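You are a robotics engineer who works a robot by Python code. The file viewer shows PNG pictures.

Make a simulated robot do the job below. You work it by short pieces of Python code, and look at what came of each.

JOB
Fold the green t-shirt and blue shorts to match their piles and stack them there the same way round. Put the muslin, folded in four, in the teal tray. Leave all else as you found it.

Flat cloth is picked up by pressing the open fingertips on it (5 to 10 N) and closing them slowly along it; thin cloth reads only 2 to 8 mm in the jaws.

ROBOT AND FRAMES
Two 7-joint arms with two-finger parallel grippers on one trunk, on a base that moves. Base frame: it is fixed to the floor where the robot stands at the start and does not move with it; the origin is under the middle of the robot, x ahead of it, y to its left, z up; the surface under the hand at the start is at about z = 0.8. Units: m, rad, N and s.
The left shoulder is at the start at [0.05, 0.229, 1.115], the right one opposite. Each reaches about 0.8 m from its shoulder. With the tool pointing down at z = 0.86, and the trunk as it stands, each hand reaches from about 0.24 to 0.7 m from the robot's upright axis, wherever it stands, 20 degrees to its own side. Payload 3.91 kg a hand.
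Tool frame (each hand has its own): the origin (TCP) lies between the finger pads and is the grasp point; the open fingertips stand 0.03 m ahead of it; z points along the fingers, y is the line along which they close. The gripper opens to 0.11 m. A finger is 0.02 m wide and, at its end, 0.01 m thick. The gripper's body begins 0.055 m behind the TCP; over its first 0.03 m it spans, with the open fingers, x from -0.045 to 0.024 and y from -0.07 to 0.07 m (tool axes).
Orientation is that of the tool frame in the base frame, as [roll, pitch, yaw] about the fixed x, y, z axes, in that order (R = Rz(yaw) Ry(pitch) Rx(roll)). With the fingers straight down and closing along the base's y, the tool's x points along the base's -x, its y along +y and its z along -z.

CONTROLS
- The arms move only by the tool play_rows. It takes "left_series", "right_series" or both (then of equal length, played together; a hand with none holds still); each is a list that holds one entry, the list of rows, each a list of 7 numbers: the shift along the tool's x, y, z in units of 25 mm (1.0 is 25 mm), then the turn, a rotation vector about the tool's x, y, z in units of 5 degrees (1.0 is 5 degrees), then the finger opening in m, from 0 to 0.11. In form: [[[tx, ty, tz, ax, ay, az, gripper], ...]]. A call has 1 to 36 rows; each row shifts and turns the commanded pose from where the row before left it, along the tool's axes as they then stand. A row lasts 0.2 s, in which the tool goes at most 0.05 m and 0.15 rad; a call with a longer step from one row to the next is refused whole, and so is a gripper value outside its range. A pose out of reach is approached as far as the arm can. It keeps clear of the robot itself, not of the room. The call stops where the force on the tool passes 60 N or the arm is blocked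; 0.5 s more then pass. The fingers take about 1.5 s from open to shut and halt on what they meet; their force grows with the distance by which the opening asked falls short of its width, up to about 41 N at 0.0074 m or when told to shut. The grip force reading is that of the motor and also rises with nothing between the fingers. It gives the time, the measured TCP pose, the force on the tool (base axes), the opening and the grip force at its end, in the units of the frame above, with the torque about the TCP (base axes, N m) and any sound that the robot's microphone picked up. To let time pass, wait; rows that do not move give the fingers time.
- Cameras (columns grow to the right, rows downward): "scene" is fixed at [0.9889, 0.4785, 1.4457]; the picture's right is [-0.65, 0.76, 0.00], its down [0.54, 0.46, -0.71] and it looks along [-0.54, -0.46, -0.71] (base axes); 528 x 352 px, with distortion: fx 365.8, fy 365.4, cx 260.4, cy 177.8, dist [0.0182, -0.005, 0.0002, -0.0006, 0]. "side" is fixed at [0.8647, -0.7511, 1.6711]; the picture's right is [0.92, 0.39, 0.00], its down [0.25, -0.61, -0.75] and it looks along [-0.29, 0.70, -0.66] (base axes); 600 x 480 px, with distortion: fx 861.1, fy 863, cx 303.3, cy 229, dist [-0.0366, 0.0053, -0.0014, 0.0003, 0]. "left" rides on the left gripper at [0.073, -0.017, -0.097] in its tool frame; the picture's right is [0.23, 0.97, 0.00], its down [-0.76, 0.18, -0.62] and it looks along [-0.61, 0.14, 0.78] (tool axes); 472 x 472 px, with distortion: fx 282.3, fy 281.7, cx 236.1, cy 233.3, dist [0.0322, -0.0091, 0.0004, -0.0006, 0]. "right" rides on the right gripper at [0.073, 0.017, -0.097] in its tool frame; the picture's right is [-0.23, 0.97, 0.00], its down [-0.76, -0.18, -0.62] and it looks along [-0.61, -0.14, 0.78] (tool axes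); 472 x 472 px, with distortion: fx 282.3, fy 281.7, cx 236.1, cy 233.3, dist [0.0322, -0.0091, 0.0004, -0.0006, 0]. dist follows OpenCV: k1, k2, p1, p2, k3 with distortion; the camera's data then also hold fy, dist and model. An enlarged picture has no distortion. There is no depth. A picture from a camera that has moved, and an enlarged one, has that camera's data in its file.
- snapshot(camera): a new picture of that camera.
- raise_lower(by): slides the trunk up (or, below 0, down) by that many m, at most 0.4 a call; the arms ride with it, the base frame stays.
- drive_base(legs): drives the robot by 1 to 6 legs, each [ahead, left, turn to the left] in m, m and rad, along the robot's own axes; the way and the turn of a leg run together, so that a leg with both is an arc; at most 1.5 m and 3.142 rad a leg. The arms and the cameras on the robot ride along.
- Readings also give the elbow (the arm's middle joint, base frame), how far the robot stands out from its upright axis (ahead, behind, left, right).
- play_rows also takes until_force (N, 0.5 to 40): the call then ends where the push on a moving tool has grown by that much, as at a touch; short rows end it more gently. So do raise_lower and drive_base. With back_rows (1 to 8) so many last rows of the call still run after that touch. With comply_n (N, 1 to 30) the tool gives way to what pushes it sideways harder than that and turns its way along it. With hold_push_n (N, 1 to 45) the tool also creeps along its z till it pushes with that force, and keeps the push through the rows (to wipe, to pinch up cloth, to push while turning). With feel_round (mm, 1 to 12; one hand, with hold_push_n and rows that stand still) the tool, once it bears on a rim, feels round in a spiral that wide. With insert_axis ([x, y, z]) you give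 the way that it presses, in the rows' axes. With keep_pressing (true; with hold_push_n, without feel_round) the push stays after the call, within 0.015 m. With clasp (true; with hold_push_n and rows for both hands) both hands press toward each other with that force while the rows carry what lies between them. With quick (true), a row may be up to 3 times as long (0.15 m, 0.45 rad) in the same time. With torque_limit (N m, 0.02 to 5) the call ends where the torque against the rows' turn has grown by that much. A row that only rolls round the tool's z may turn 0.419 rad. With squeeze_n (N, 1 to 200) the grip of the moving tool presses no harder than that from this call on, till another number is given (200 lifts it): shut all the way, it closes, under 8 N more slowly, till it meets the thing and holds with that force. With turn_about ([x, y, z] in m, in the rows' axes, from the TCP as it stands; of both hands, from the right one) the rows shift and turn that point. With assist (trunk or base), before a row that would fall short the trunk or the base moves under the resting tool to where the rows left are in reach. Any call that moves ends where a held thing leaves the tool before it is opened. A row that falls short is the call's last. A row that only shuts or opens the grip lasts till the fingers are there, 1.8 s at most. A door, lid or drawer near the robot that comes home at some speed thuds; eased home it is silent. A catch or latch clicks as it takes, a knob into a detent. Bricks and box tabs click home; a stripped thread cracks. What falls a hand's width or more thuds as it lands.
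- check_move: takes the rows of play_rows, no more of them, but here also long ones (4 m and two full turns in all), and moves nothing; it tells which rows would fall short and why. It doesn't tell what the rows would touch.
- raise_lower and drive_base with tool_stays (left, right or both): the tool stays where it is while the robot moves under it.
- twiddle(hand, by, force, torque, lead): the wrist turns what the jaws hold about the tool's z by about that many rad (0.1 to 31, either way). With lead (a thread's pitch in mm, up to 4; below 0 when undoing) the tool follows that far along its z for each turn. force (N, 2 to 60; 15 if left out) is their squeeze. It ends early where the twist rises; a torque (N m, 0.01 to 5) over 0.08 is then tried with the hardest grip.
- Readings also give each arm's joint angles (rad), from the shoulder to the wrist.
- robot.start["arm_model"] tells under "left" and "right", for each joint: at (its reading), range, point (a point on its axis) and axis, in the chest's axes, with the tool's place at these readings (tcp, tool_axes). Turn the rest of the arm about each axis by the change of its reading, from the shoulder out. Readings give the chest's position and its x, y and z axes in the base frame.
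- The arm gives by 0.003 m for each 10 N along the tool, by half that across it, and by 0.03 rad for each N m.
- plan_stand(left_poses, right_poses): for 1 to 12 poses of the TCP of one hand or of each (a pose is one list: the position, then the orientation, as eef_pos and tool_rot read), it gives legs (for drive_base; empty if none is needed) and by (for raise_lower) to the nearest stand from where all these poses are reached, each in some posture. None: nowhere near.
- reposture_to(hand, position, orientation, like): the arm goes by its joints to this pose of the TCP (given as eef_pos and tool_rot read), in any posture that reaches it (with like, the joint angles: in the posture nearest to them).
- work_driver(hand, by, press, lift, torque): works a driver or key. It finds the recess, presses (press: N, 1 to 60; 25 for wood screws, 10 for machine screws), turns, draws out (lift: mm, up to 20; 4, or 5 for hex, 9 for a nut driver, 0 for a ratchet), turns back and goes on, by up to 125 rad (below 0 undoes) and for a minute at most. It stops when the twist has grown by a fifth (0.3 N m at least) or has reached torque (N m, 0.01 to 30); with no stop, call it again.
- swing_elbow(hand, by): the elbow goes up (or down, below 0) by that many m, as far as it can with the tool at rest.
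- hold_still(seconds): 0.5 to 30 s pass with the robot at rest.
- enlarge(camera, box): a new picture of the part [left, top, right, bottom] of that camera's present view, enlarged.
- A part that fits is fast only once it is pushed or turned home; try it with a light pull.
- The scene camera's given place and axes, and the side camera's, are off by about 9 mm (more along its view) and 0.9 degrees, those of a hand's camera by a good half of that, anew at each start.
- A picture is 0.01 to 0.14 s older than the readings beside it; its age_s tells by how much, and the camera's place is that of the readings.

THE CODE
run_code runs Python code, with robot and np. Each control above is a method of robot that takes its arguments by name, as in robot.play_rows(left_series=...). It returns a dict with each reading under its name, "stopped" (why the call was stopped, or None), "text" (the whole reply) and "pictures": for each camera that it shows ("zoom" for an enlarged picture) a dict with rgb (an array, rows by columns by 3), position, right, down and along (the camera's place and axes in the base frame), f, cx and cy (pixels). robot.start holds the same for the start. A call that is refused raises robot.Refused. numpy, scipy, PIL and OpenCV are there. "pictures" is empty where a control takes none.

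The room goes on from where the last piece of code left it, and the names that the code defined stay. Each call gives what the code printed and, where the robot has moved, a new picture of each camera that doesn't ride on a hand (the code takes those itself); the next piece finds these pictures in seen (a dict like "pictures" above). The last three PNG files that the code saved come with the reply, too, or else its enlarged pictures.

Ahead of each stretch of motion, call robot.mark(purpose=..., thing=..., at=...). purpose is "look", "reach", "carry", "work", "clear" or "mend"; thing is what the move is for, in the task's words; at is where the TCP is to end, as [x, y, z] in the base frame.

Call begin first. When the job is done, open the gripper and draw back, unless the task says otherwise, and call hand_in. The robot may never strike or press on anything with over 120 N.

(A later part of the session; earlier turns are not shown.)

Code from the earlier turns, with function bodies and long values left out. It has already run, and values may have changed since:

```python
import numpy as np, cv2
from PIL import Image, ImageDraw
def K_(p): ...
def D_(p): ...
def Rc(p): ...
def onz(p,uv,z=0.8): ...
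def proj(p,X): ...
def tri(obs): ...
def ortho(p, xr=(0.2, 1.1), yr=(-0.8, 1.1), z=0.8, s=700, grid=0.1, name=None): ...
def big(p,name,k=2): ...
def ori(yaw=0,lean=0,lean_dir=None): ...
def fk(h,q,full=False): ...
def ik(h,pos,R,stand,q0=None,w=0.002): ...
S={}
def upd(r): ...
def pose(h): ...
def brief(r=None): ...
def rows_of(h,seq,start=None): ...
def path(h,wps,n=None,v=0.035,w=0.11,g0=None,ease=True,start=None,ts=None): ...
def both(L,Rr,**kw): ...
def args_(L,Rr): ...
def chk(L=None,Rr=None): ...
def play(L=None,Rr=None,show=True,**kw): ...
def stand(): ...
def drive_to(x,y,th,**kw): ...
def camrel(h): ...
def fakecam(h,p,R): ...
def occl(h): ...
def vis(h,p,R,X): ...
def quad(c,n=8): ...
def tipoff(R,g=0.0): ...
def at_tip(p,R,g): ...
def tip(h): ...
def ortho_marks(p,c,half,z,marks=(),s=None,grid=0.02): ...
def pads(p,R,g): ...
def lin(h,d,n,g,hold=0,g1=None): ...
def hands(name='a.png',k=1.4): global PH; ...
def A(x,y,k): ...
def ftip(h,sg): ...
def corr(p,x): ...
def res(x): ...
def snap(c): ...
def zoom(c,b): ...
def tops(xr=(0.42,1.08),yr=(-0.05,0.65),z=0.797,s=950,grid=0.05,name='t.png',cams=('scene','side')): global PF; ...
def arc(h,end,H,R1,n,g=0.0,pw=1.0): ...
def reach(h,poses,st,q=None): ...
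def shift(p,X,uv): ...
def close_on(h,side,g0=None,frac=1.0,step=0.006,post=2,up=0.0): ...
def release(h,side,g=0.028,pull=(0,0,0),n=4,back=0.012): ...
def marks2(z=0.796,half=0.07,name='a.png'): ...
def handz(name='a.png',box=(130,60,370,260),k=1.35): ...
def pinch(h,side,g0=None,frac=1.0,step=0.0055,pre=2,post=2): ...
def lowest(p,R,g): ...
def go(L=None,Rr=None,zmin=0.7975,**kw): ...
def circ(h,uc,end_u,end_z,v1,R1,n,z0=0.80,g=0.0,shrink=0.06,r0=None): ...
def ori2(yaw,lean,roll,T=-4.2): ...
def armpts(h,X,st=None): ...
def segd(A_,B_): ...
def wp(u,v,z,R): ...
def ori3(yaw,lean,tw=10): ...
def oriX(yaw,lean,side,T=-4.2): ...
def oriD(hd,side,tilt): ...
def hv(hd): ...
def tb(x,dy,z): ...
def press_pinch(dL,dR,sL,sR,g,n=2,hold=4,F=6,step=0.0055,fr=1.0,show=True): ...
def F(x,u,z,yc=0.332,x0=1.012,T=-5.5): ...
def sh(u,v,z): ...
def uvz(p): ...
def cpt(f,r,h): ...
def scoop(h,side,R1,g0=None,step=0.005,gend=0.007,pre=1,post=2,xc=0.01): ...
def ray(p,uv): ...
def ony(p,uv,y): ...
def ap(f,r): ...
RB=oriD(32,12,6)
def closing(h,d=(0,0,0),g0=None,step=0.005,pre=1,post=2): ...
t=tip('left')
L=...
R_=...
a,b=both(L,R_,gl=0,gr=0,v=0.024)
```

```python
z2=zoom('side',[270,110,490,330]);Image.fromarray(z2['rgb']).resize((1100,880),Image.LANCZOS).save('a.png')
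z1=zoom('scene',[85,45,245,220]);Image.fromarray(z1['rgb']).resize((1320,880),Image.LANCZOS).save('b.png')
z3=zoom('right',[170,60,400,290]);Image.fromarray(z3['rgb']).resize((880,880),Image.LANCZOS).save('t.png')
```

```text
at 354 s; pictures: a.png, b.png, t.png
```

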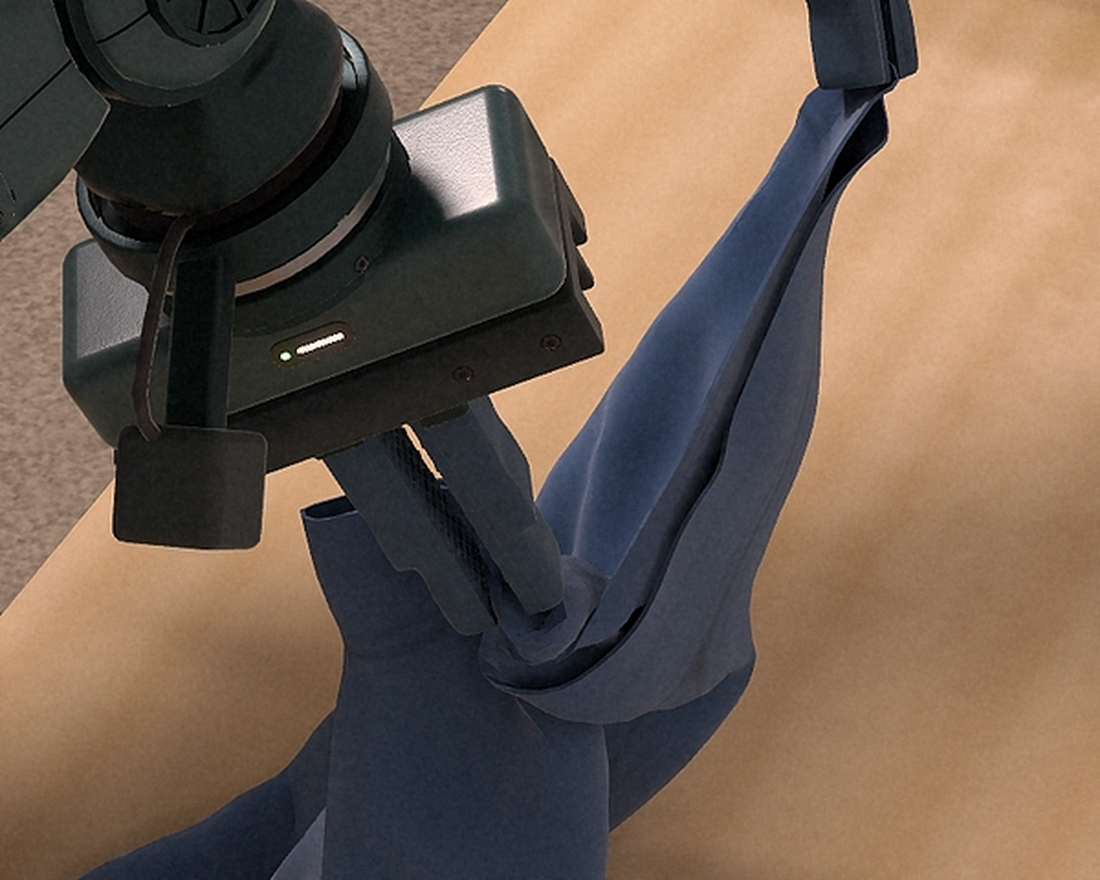

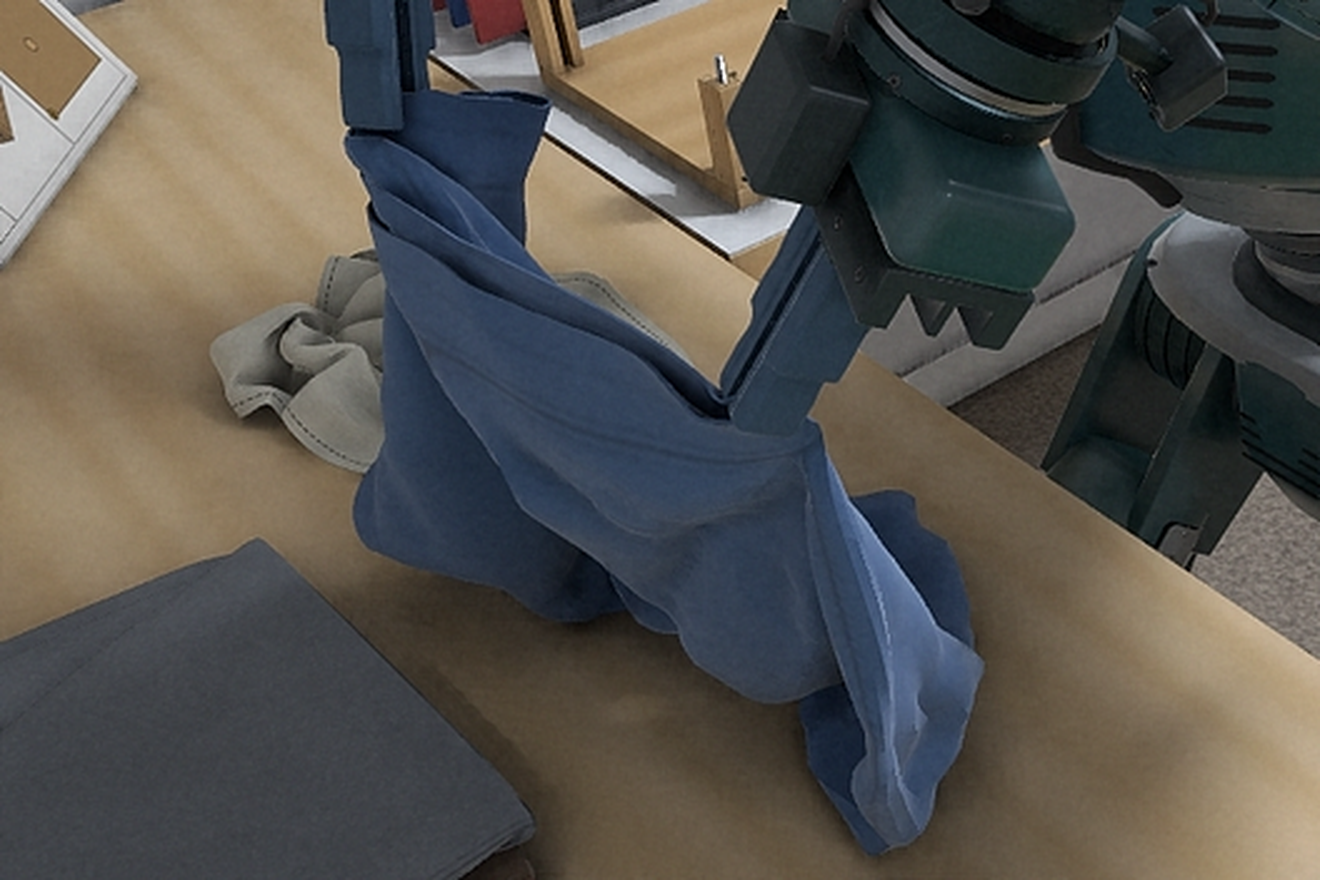

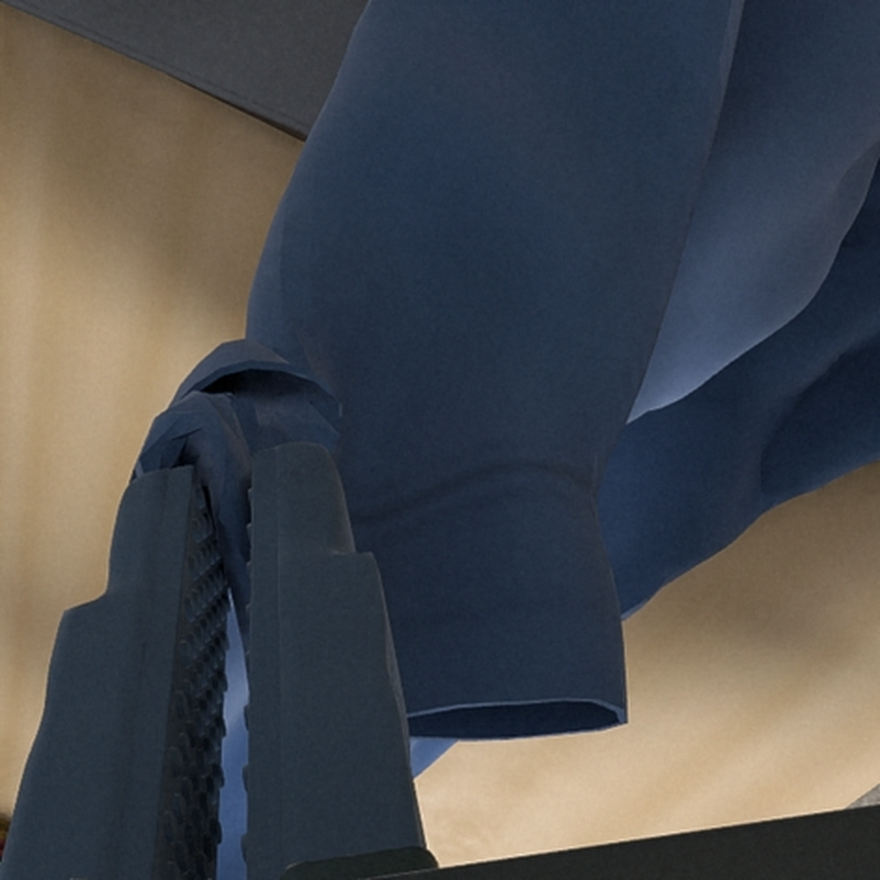

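```python
robot.mark(purpose='work',thing='blue shorts',at=[0.71,0.11,1.36])
L=[at_tip((0.72,0.10,1.19),oriD(64,40,12),0)]
R_=[at_tip((0.705,-0.145,1.14),oriD(-115,-15,22),0),at_tip((0.71,-0.15,1.19),oriD(-70,-35,14),0)]
a,b=both(L,R_,gl=0,gr=0,v=0.024)
print(len(a));r=go(a,b)
if r: upd(robot.raise_lower(by=0.15));brief()
hands('b.png');big(snap('scene'),'a.png',2)
```

```text
17
t 357.5 stopped None stand [ 0.272 -0.037 -0.071  1.114]
  left [0.7122 0.1109 1.2186] z [ 0.51 -0.42 -0.75] y [ 0.43  0.88 -0.2 ] w 0.0024 gf 41.3 F [-0.2, -1.7, 0.3] q [ 2.01  1.   -1.22  1.96  1.78 -1.47  0.78]
  right [ 0.7047 -0.162   1.219 ] z [ 0.47  0.38 -0.8 ] y [ 0.33 -0.91 -0.24] w 0.006 gf 3.8 F [-0.7, 0.5, -1.2] q [ 1.99  0.72 -1.22  1.83 -1.37  1.5   0.9 ]
t 360.7 stopped the arm was blocked (the scanner: something stands in the trunk's way); the commanded pose is now the measured one stand [ 0.272 -0.037 -0.071  1.229]
  left [0.7127 0.1104 1.3348] z [ 0.51 -0.42 -0.75] y [ 0.43  0.88 -0.2 ] w 0.0024 gf 40.9 F [-0.3, -1.5, 0.4] q [ 2.02  0.99 -1.23  1.96  1.79 -1.47  0.78]
  right [ 0.7048 -0.1616  1.335 ] z [ 0.47  0.38 -0.8 ] y [ 0.33 -0.91 -0.24] w 0.006 gf 3.9 F [-0.3, 0.3, -1.6] q [ 2.01  0.72 -1.24  1.83 -1.36  1.48  0.89]
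at 361 s; pictures: scene, side, b.png, a.png
```

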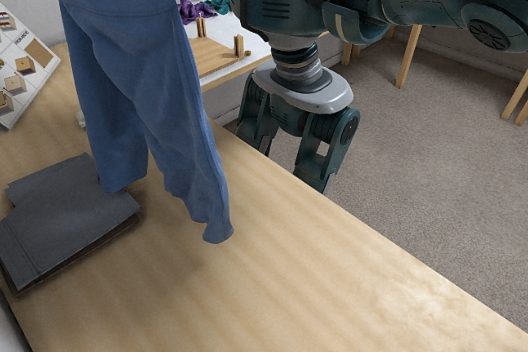

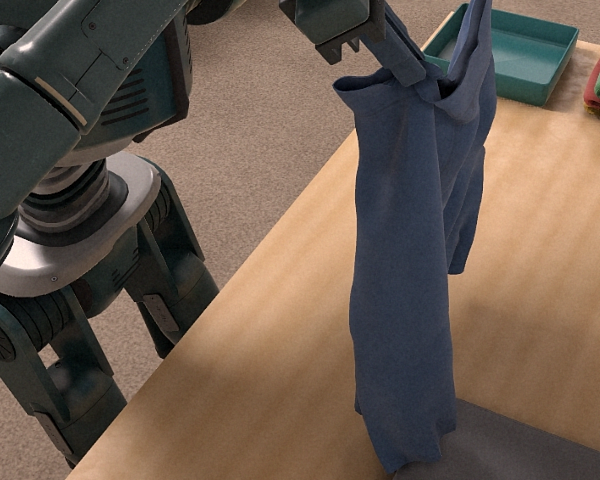

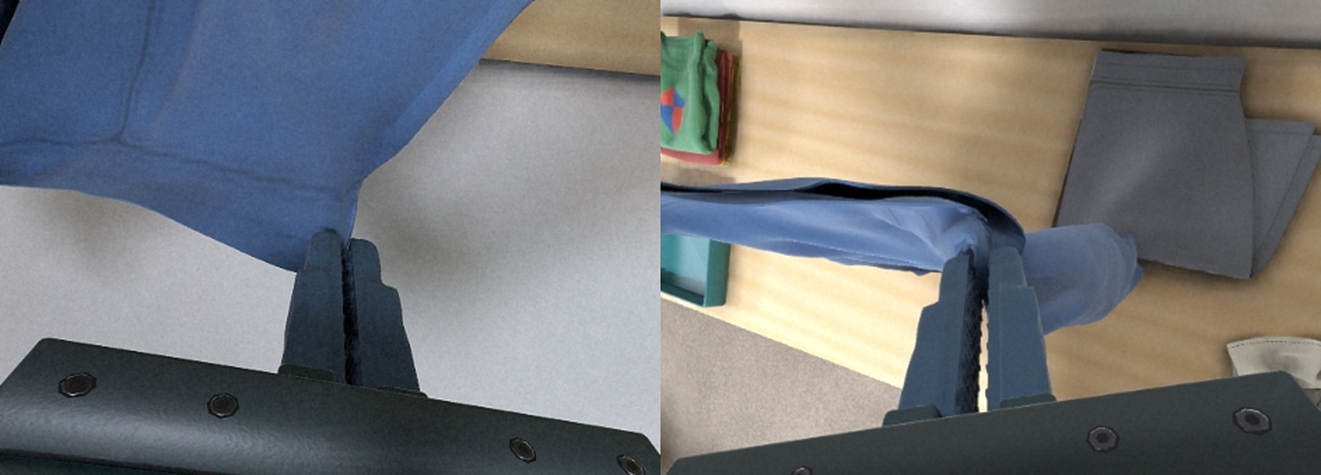

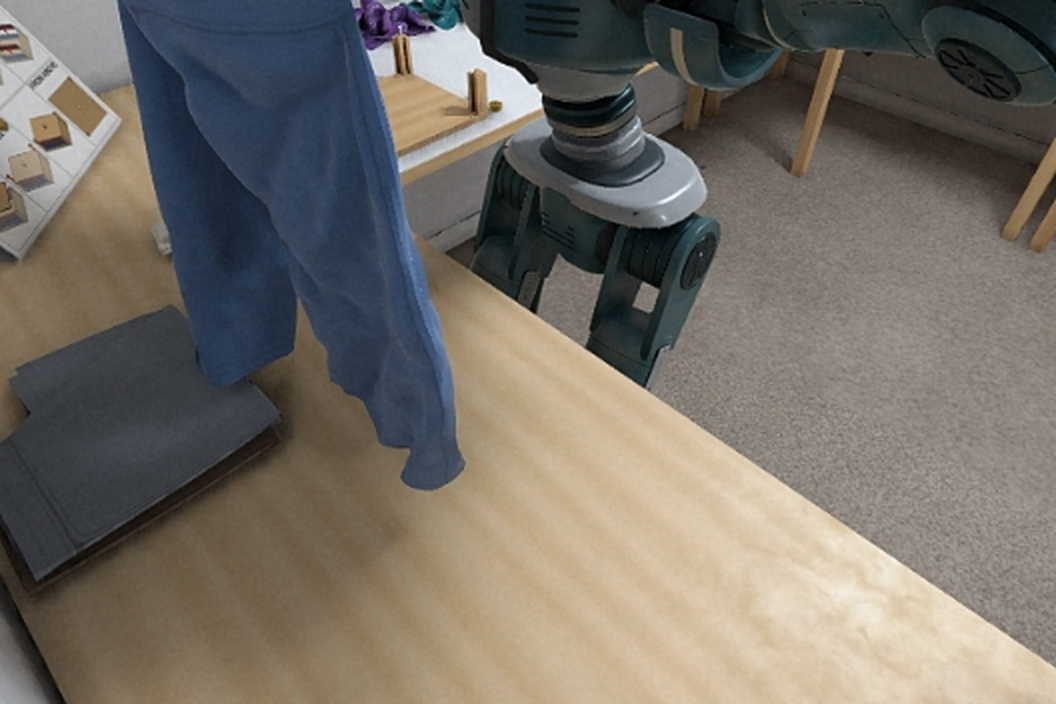

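```python
def onx(p,uv,x):
    c=np.array(p['position']);d=ray(p,uv)[0];return c+d*(x-c[0])/d[0]
pl=snap('left');k=472/661
for uv in((125,140),(140,10),(350,190),(0,185),(300,270),(530,0)): print(uv,onx(pl,np.array(uv)*k,0.725).round(3))
print(tip('left'),tip('right'))
z1=zoom('scene',[55,0,245,250]);Image.fromarray(z1['rgb']).resize((1320,880),Image.LANCZOS).save('b.png')
z3=zoom('left',[0,0,380,250]);Image.fromarray(z3['rgb']).resize((880,880),Image.LANCZOS).save('t.png')
z2=zoom('side',[320,0,520,200]);Image.fromarray(z2['rgb']).resize((1100,880),Image.LANCZOS).save('a.png')
```

```text
(125, 140) [ 0.725 -0.026  1.274]
(140, 10) [ 0.725 -0.067  1.187]
(350, 190) [0.725 0.096 1.282]
(0, 185) [ 0.725 -0.089  1.311]
(300, 270) [0.725 0.089 1.319]
(530, 0) [0.725 0.138 1.186]
[0.7204803  0.09993646 1.30599061] [ 0.71070276 -0.15181065  1.30551566]
at 365 s; pictures: b.png, t.png, a.png
```

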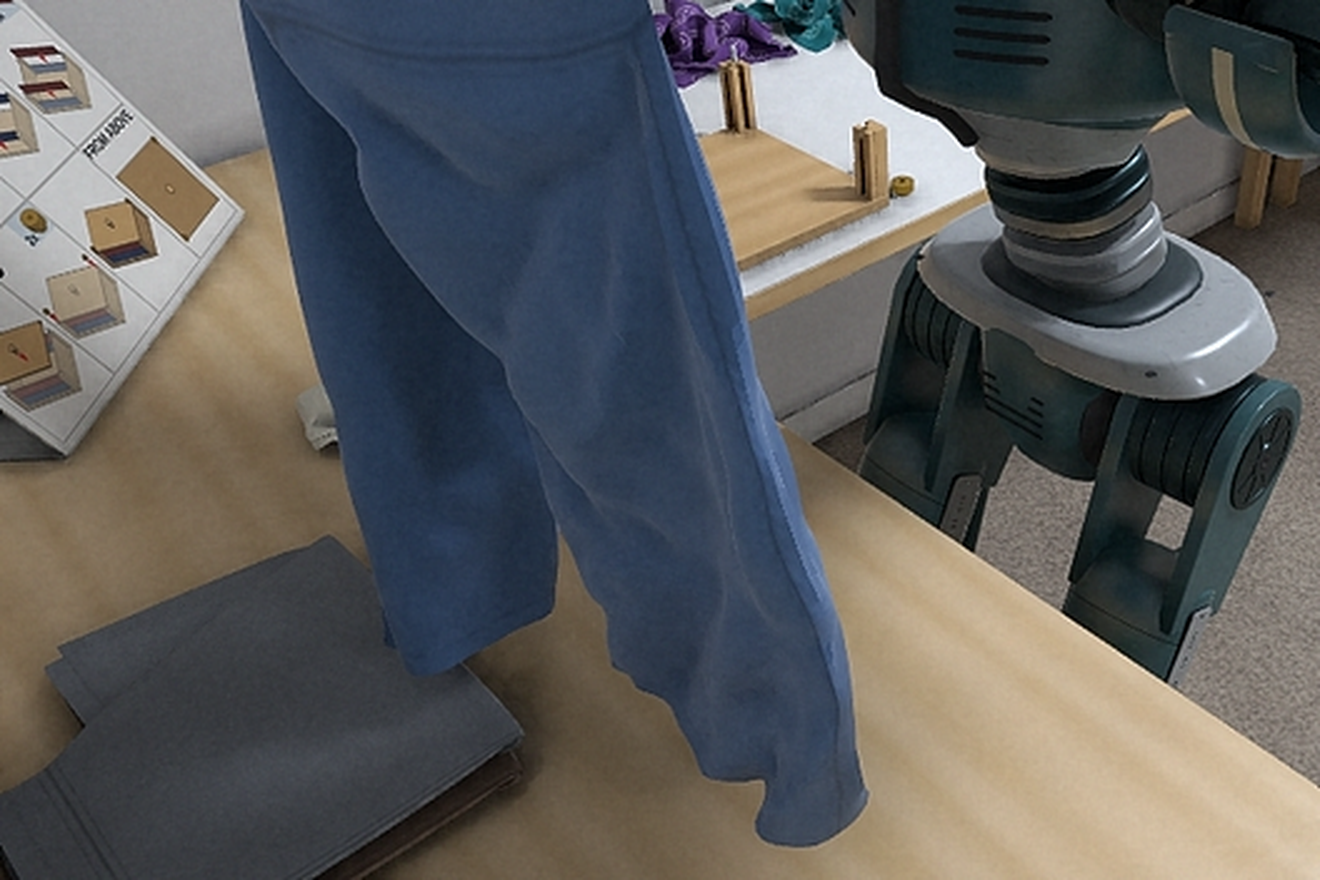

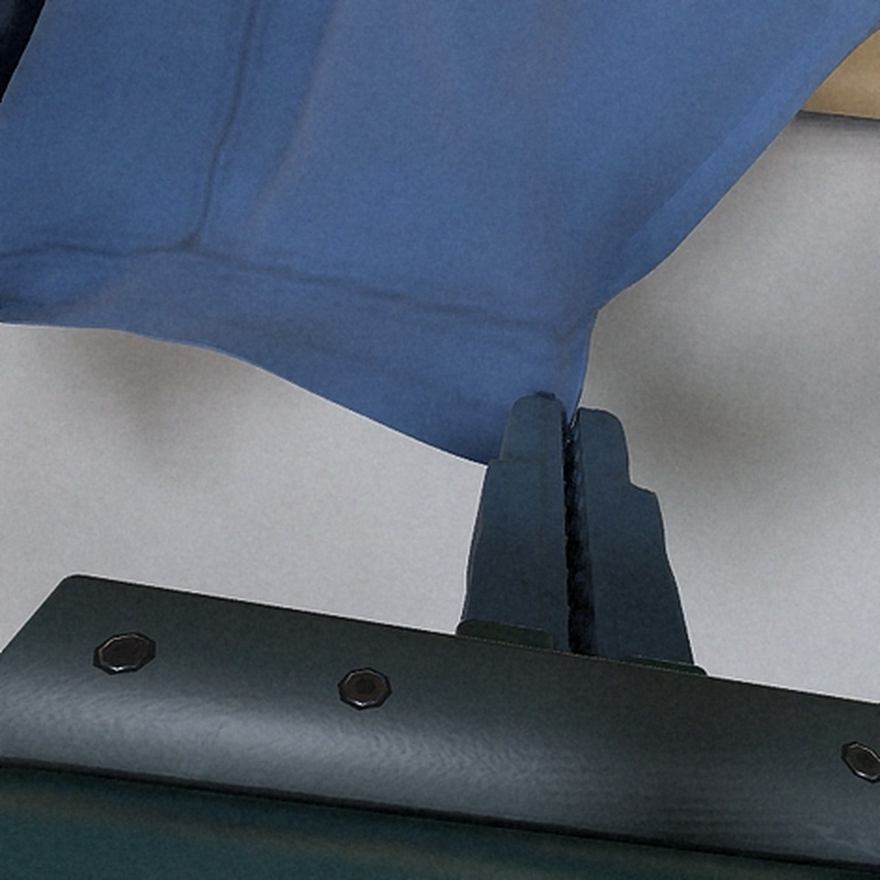

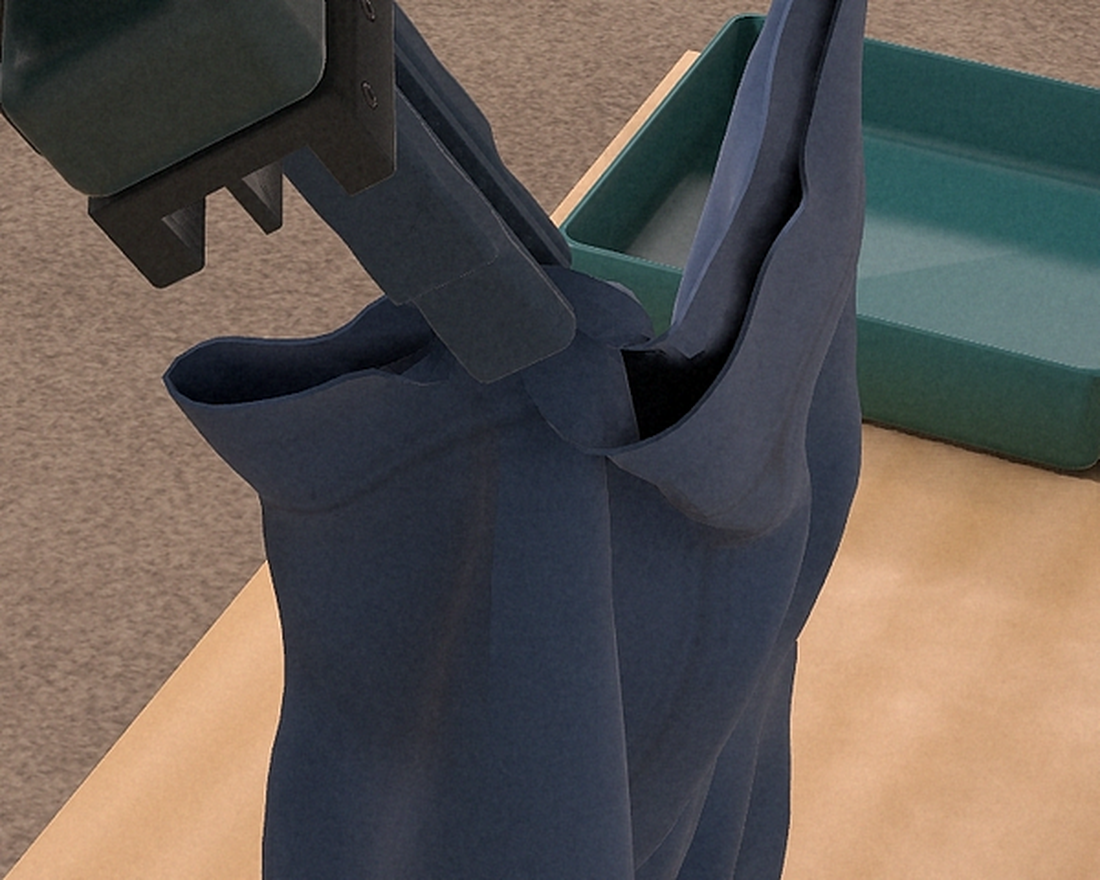

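```python
robot.mark(purpose='carry',thing='blue shorts',at=[0.58,0.45,1.32])
drive_to(0.28,0.20,-0.078);brief()
L=[at_tip((0.60,0.455,1.30),oriD(62,22,8),0)]
R_=[at_tip((0.65,0.14,1.30),oriD(-30,-18,-3),0),at_tip((0.58,0.19,1.30),oriD(8,-6,-15),0)]
a,b=both(L,R_,gl=0,gr=0,v=0.02,n=18)
print(len(a));r=go(a,b)
hands('b.png');big(snap('side'),'a.png',2)
```

```text
t 368.0 stopped None stand [ 0.28   0.198 -0.084  1.229]
  left [0.7227 0.3396 1.3352] z [ 0.5  -0.43 -0.75] y [ 0.44  0.87 -0.2 ] w 0.0024 gf 41.1 F [-0.2, -1.8, 0.2] q [ 2.02  0.99 -1.23  1.96  1.79 -1.47  0.78]
  right [0.7112 0.0678 1.3353] z [ 0.47  0.37 -0.8 ] y [ 0.32 -0.92 -0.24] w 0.006 gf 3.8 F [-0.5, 0.4, -1.3] q [ 2.01  0.72 -1.24  1.83 -1.36  1.48  0.89]
18
t 372.9 stopped None stand [ 0.28   0.198 -0.084  1.228]
  left [0.5997 0.4602 1.3314] z [ 0.26 -0.29 -0.92] y [ 0.47  0.87 -0.14] w 0.0024 gf 41.1 F [-0.1, -0.6, -0.3] q [ 2.12  1.28 -1.09  2.04  2.19 -1.93  0.65]
  right [0.5717 0.1933 1.3298] z [ 0.24  0.14 -0.96] y [0.96 0.13 0.26] w 0.0041 gf 41.4 F [-0.3, 0.2, -1.6] q [ 2.17  0.25 -1.17  1.81 -1.11  1.77 -0.07]
at 374 s; pictures: scene, side, b.png, a.png
```

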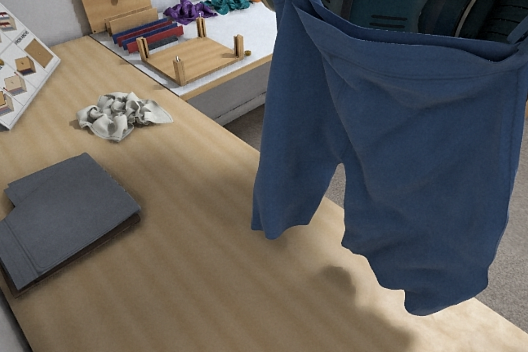

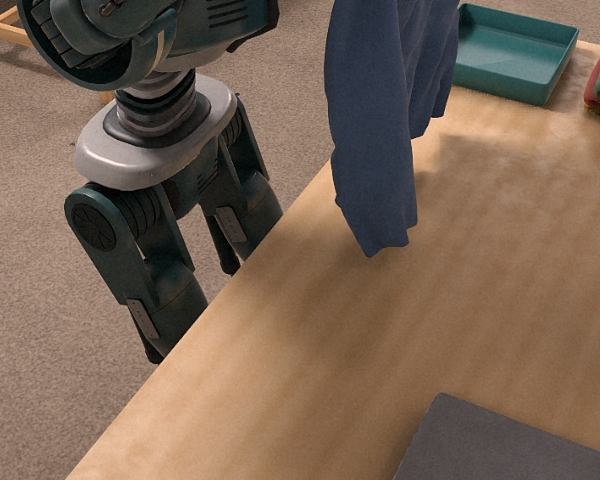

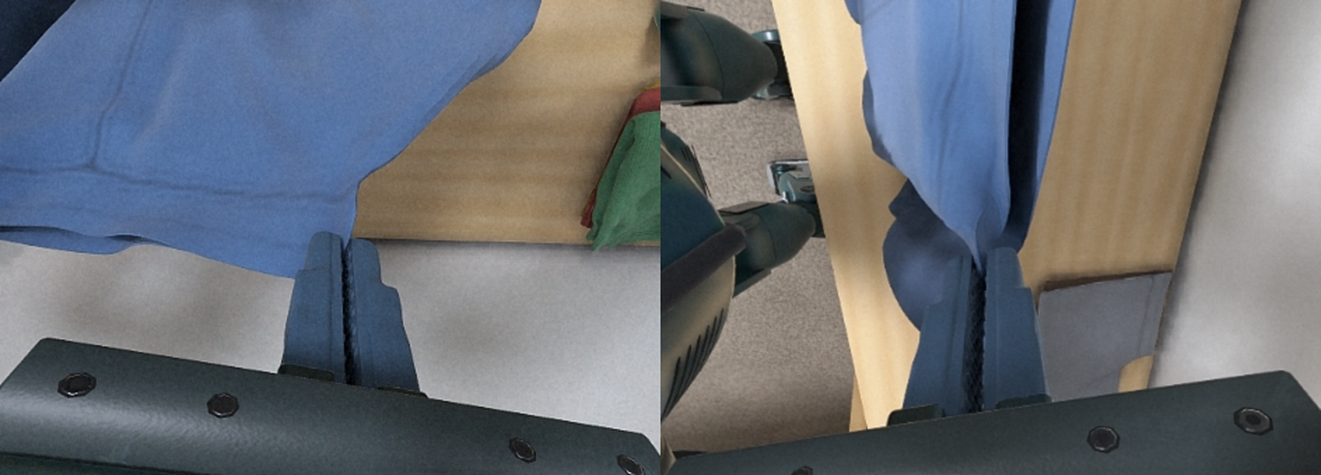

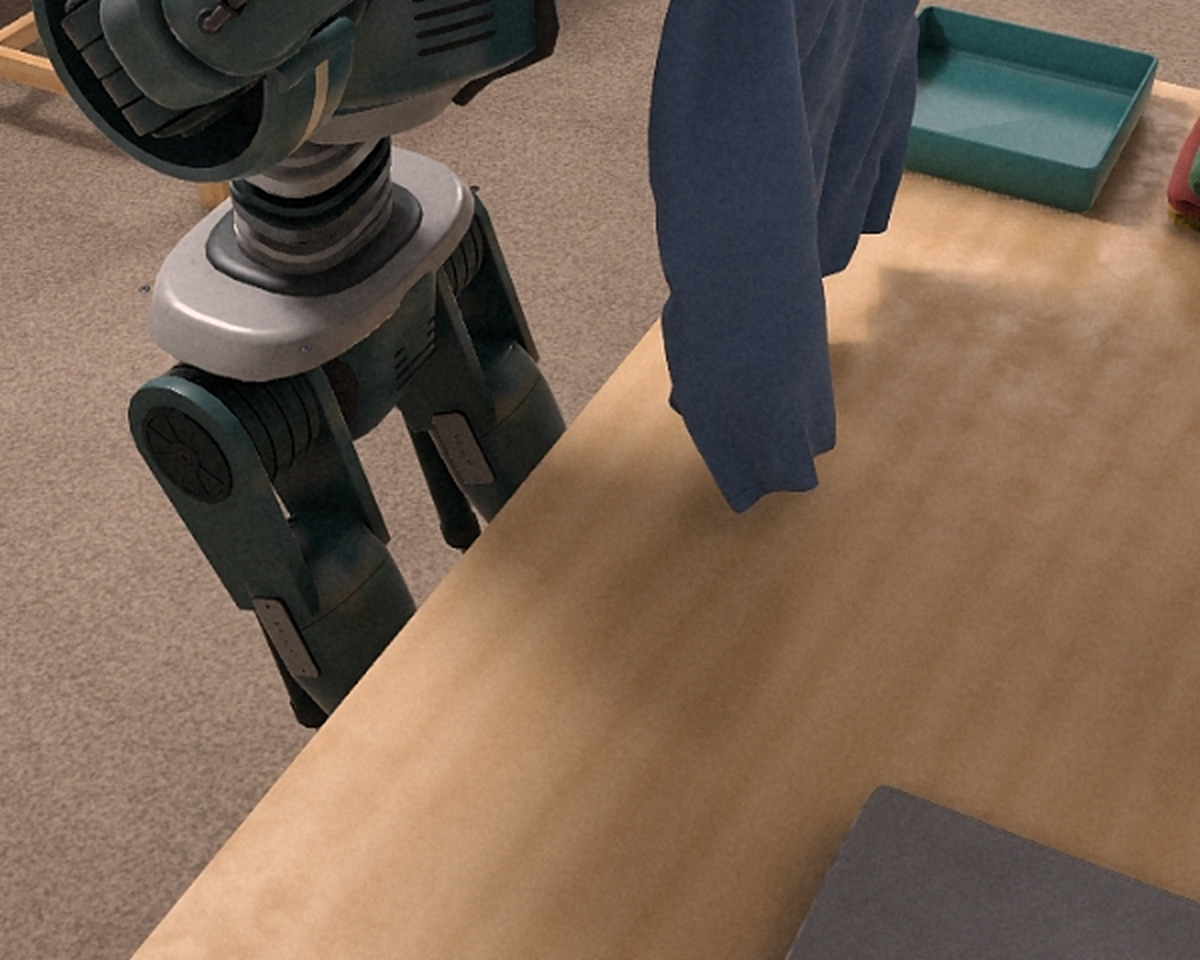

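```python
ps,pd=snap('scene'),snap('side')
print(tri([(ps,np.array((272,239))),(pd,np.array((370,256)))]))
for uv in((272,239),(420,315),(343,245),(490,290),(343,163),(252,230),(310,222)): print(uv,onx(ps,uv,0.59).round(3))
st=stand();st[3]=1.115
reach('left',[at_tip((0.965,0.44,0.81),oriD(62,30,8),0)],st)
reach('right',[at_tip((0.945,0.172,0.81),oriD(0,-6,-25),0)],st)
```

```text
(array([0.59730137, 0.18398855, 0.76983561]), [3.669931690519967, 5.422632047850957])
(272, 239) [0.59  0.171 0.74 ]
(420, 315) [0.59  0.506 0.823]
(343, 245) [0.59  0.339 0.876]
(490, 290) [0.59  0.557 0.977]
(343, 163) [0.59  0.304 1.064]
(252, 230) [0.59  0.108 0.72 ]
(310, 222) [0.59  0.263 0.882]
  left [0.961 0.447 0.841] [ 1.3   0.72 -1.45  0.97  1.68 -0.92 -0.21] 0.0 0.0
  right [0.932 0.175 0.838] [ 1.45 -0.06 -1.78  0.74 -1.75  0.96 -0.77] 0.0 0.0
at 375 s; pictures: none, as the robot has not moved
```

```python
robot.mark(purpose='work',thing='blue shorts',at=[0.96,0.44,0.845])
tl,tr=tip('left'),tip('right')
L=[at_tip(tl+[0.02,0.002,-0.035],oriD(62,24,8),0),at_tip(tl+[0.075,0.002,-0.075],oriD(62,26,8),0)]
R_=[at_tip(tr+[0.02,-0.002,-0.035],oriD(6,-6,-17),0),at_tip(tr+[0.075,-0.004,-0.075],oriD(4,-6,-20),0)]
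a,b=both(L,R_,gl=0,gr=0,v=0.022)
r=go(a,b)
if r: upd(robot.raise_lower(by=-0.11));brief()
big(snap('scene'),'b.png',2);big(snap('side'),'a.png',2)
```

```text
t 377.1 stopped None stand [ 0.28   0.198 -0.084  1.229]
  left [0.6734 0.4636 1.2565] z [ 0.33 -0.31 -0.89] y [ 0.46  0.88 -0.14] w 0.0024 gf 41.3 F [-0.1, -1.1, 0.1] q [ 1.93  1.37 -1.24  2.09  1.94 -1.65  0.46]
  right [0.6438 0.1895 1.254 ] z [ 0.33  0.13 -0.94] y [0.94 0.07 0.34] w 0.0041 gf 41.6 F [-0.3, 0.6, -0.8] q [ 2.02  0.29 -1.34  1.88 -1.38  1.64 -0.1 ]
t 379.0 stopped None stand [ 0.28   0.198 -0.084  1.118]
  left [0.6727 0.4636 1.1469] z [ 0.33 -0.31 -0.89] y [ 0.46  0.88 -0.14] w 0.0024 gf 41.1 F [0.0, -1.2, 0.1] q [ 1.96  1.37 -1.26  2.08  1.94 -1.64  0.45]
  right [0.644  0.1893 1.1449] z [ 0.33  0.13 -0.94] y [0.94 0.07 0.34] w 0.0041 gf 40.8 F [-0.4, 0.5, -0.7] q [ 2.03  0.3  -1.34  1.87 -1.37  1.63 -0.1 ]
at 380 s; pictures: scene, side, b.png, a.png
```

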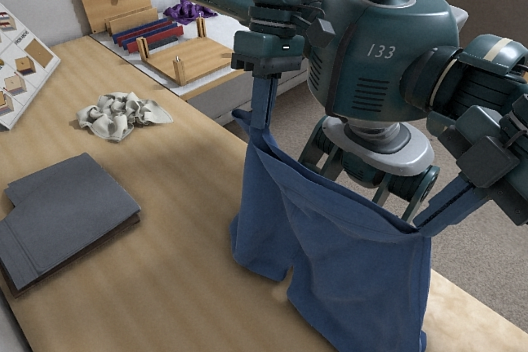

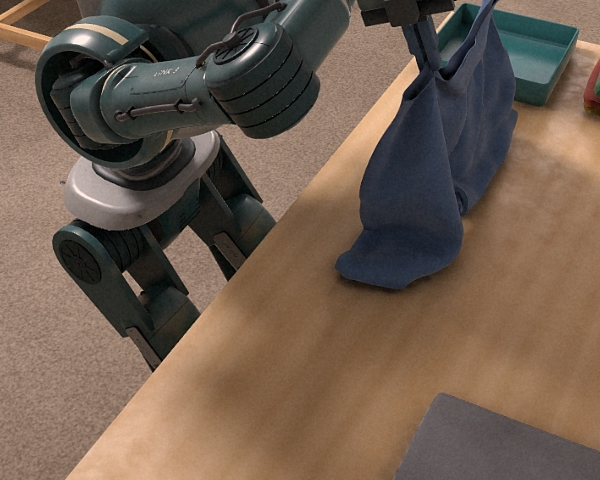

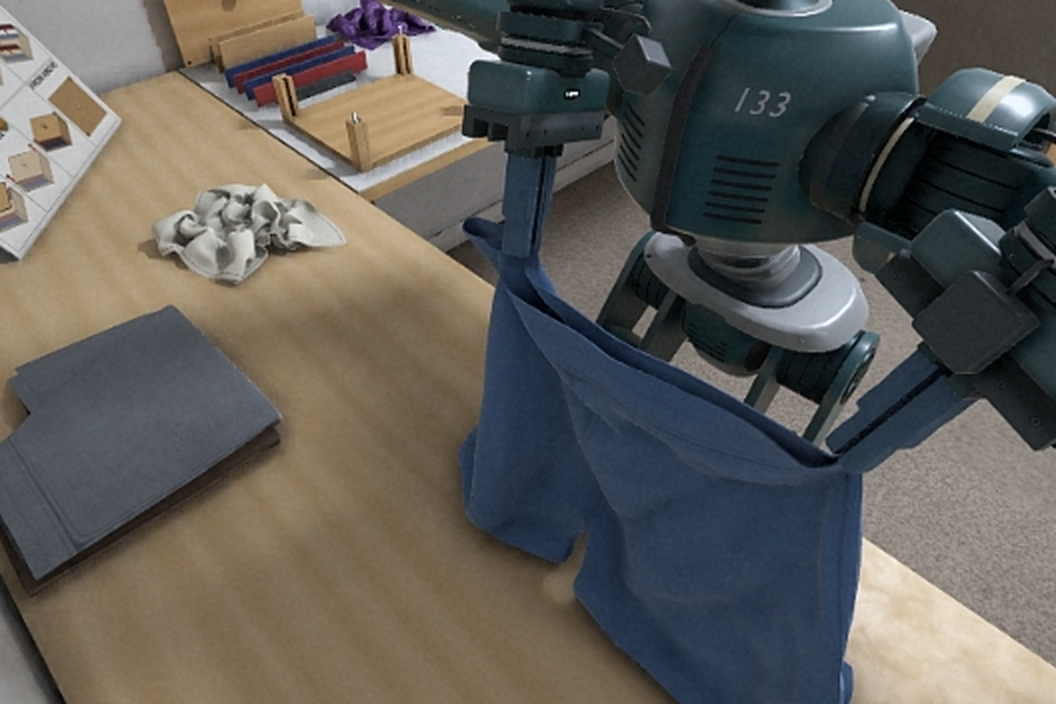

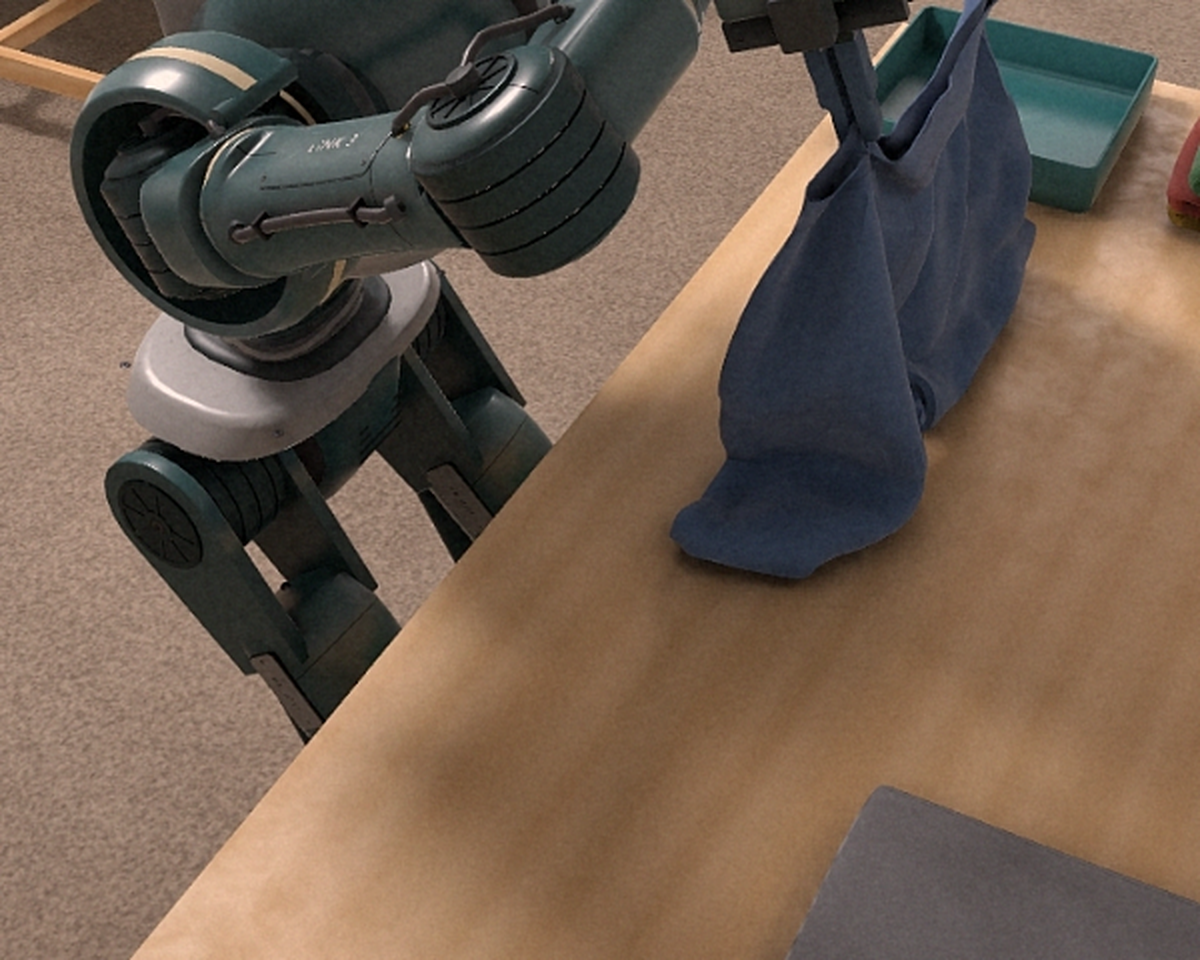

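```python
pts=[(0.735,1.04,0.2),(0.84,0.94,0.5),(0.935,0.85,0.85),(0.975,0.812,1)]
L=[at_tip((x+0.012,0.455-0.017*s,z),oriD(62,26+5*s,8),0) for x,z,s in pts]
R_=[at_tip((x-0.012,0.185-0.018*s,z),oriD(3,-6,-20-8*s),0) for x,z,s in pts]
a,b=both(L,R_,gl=0,gr=0,v=0.03)
print(len(a));r=go(a,b)
hands('b.png');tops(xr=(0.42,1.08),yr=(-0.1,0.65),s=1000)
```

```text
19
t 384.9 stopped None stand [ 0.28   0.198 -0.084  1.118]
  left [0.9835 0.4447 0.8424] z [ 0.4  -0.34 -0.85] y [ 0.47  0.87 -0.13] w 0.0024 gf 41.1 F [-0.5, -1.1, 1.0] q [ 1.31  0.63 -1.44  0.81  1.73 -0.92 -0.31]
  right [0.95   0.1681 0.8391] z [ 0.46  0.13 -0.88] y [0.88 0.04 0.47] w 0.0041 gf 41.1 F [-1.3, 0.6, 0.6] q [ 1.4  -0.07 -1.67  0.66 -1.83  0.92 -0.9 ]
at 386 s; pictures: scene, side, b.png, t.png
```

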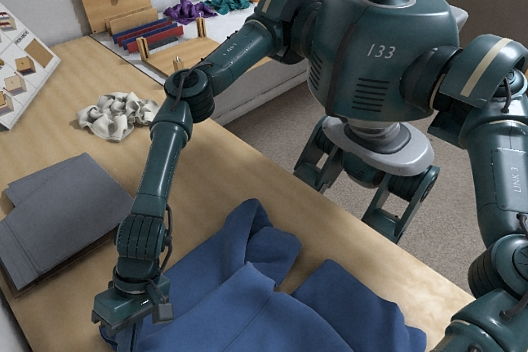

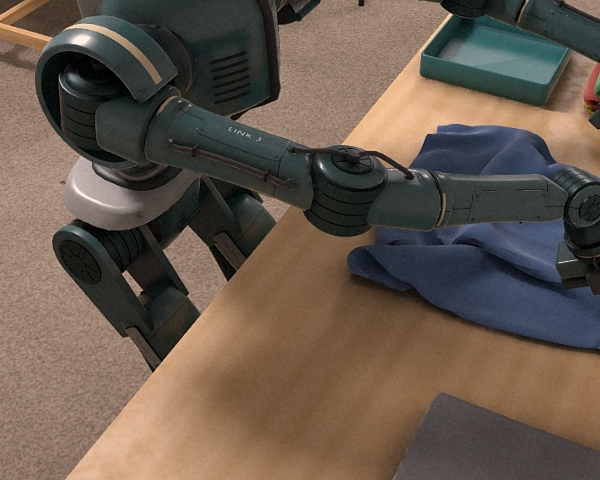

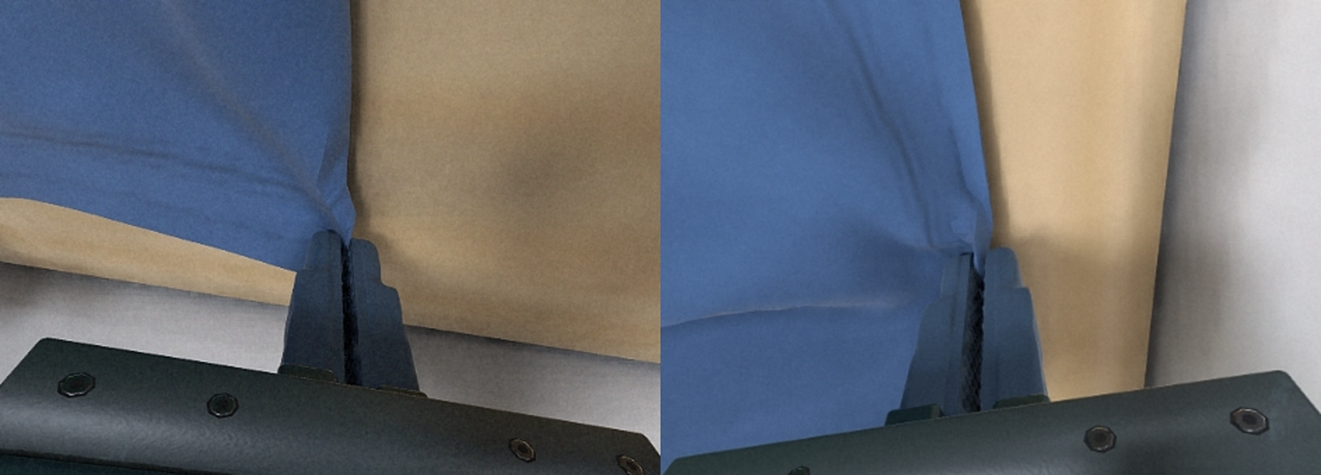

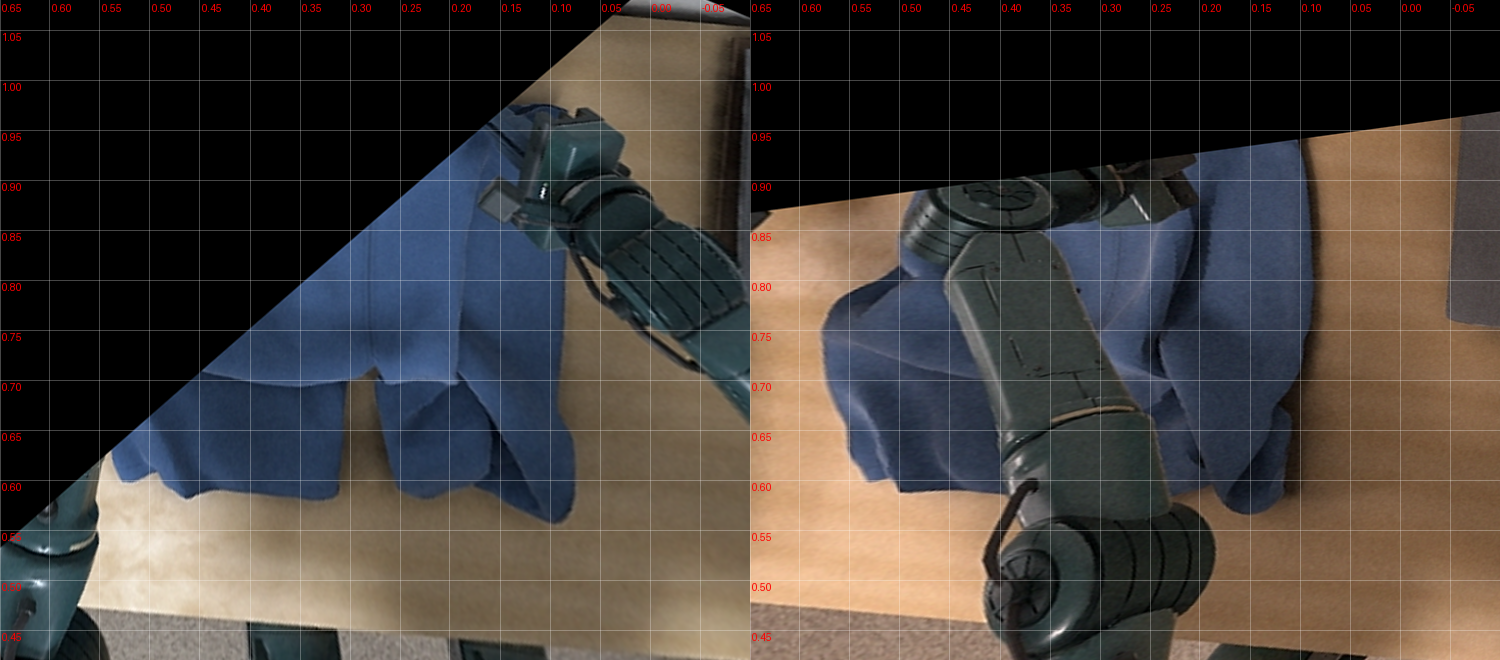

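```python
robot.mark(purpose='clear',thing='blue shorts',at=[0.93,0.11,0.92])
p,R=pose('right');b=[]
for i,gi in enumerate((0.012,0.022,0.032,0.032)):
    b.append((p+R.apply([0,(gi-0.004)/2*0.8,0])+[0,0,-0.004],R,gi))
q=b[-1][0]
b+=path('right',[(q+[0.0,0,0.025],R,0.034),at_tip((0.945,0.11,0.89),oriD(20,-2,-18),0.036)],start=(q,R),g0=0.032,n=7)
r=go(None,b)
hands('b.png');ims=[np.array(ortho(snap(h),(0.82,1.06),(0.02,0.5),0.80,1800,0.02)) for h in('left','right')]
Image.fromarray(np.vstack(ims)).save('a.png')
```

```text
t 388.4 stopped None stand [ 0.28   0.198 -0.084  1.118]
  left [0.9835 0.4447 0.8424] z [ 0.4  -0.34 -0.85] y [ 0.47  0.87 -0.13] w 0.0024 gf 41.0 F [-0.6, -1.1, 0.9] q [ 1.31  0.63 -1.44  0.81  1.73 -0.92 -0.31]
  right [0.9352 0.108  0.9184] z [ 0.28  0.14 -0.95] y [0.89 0.33 0.31] w 0.0348 gf 0.1 F [-0.2, 0.1, 0.3] q [ 1.53  0.08 -1.56  0.74 -1.64  1.23 -1.35]
at 388 s; pictures: scene, side, b.png, a.png
```

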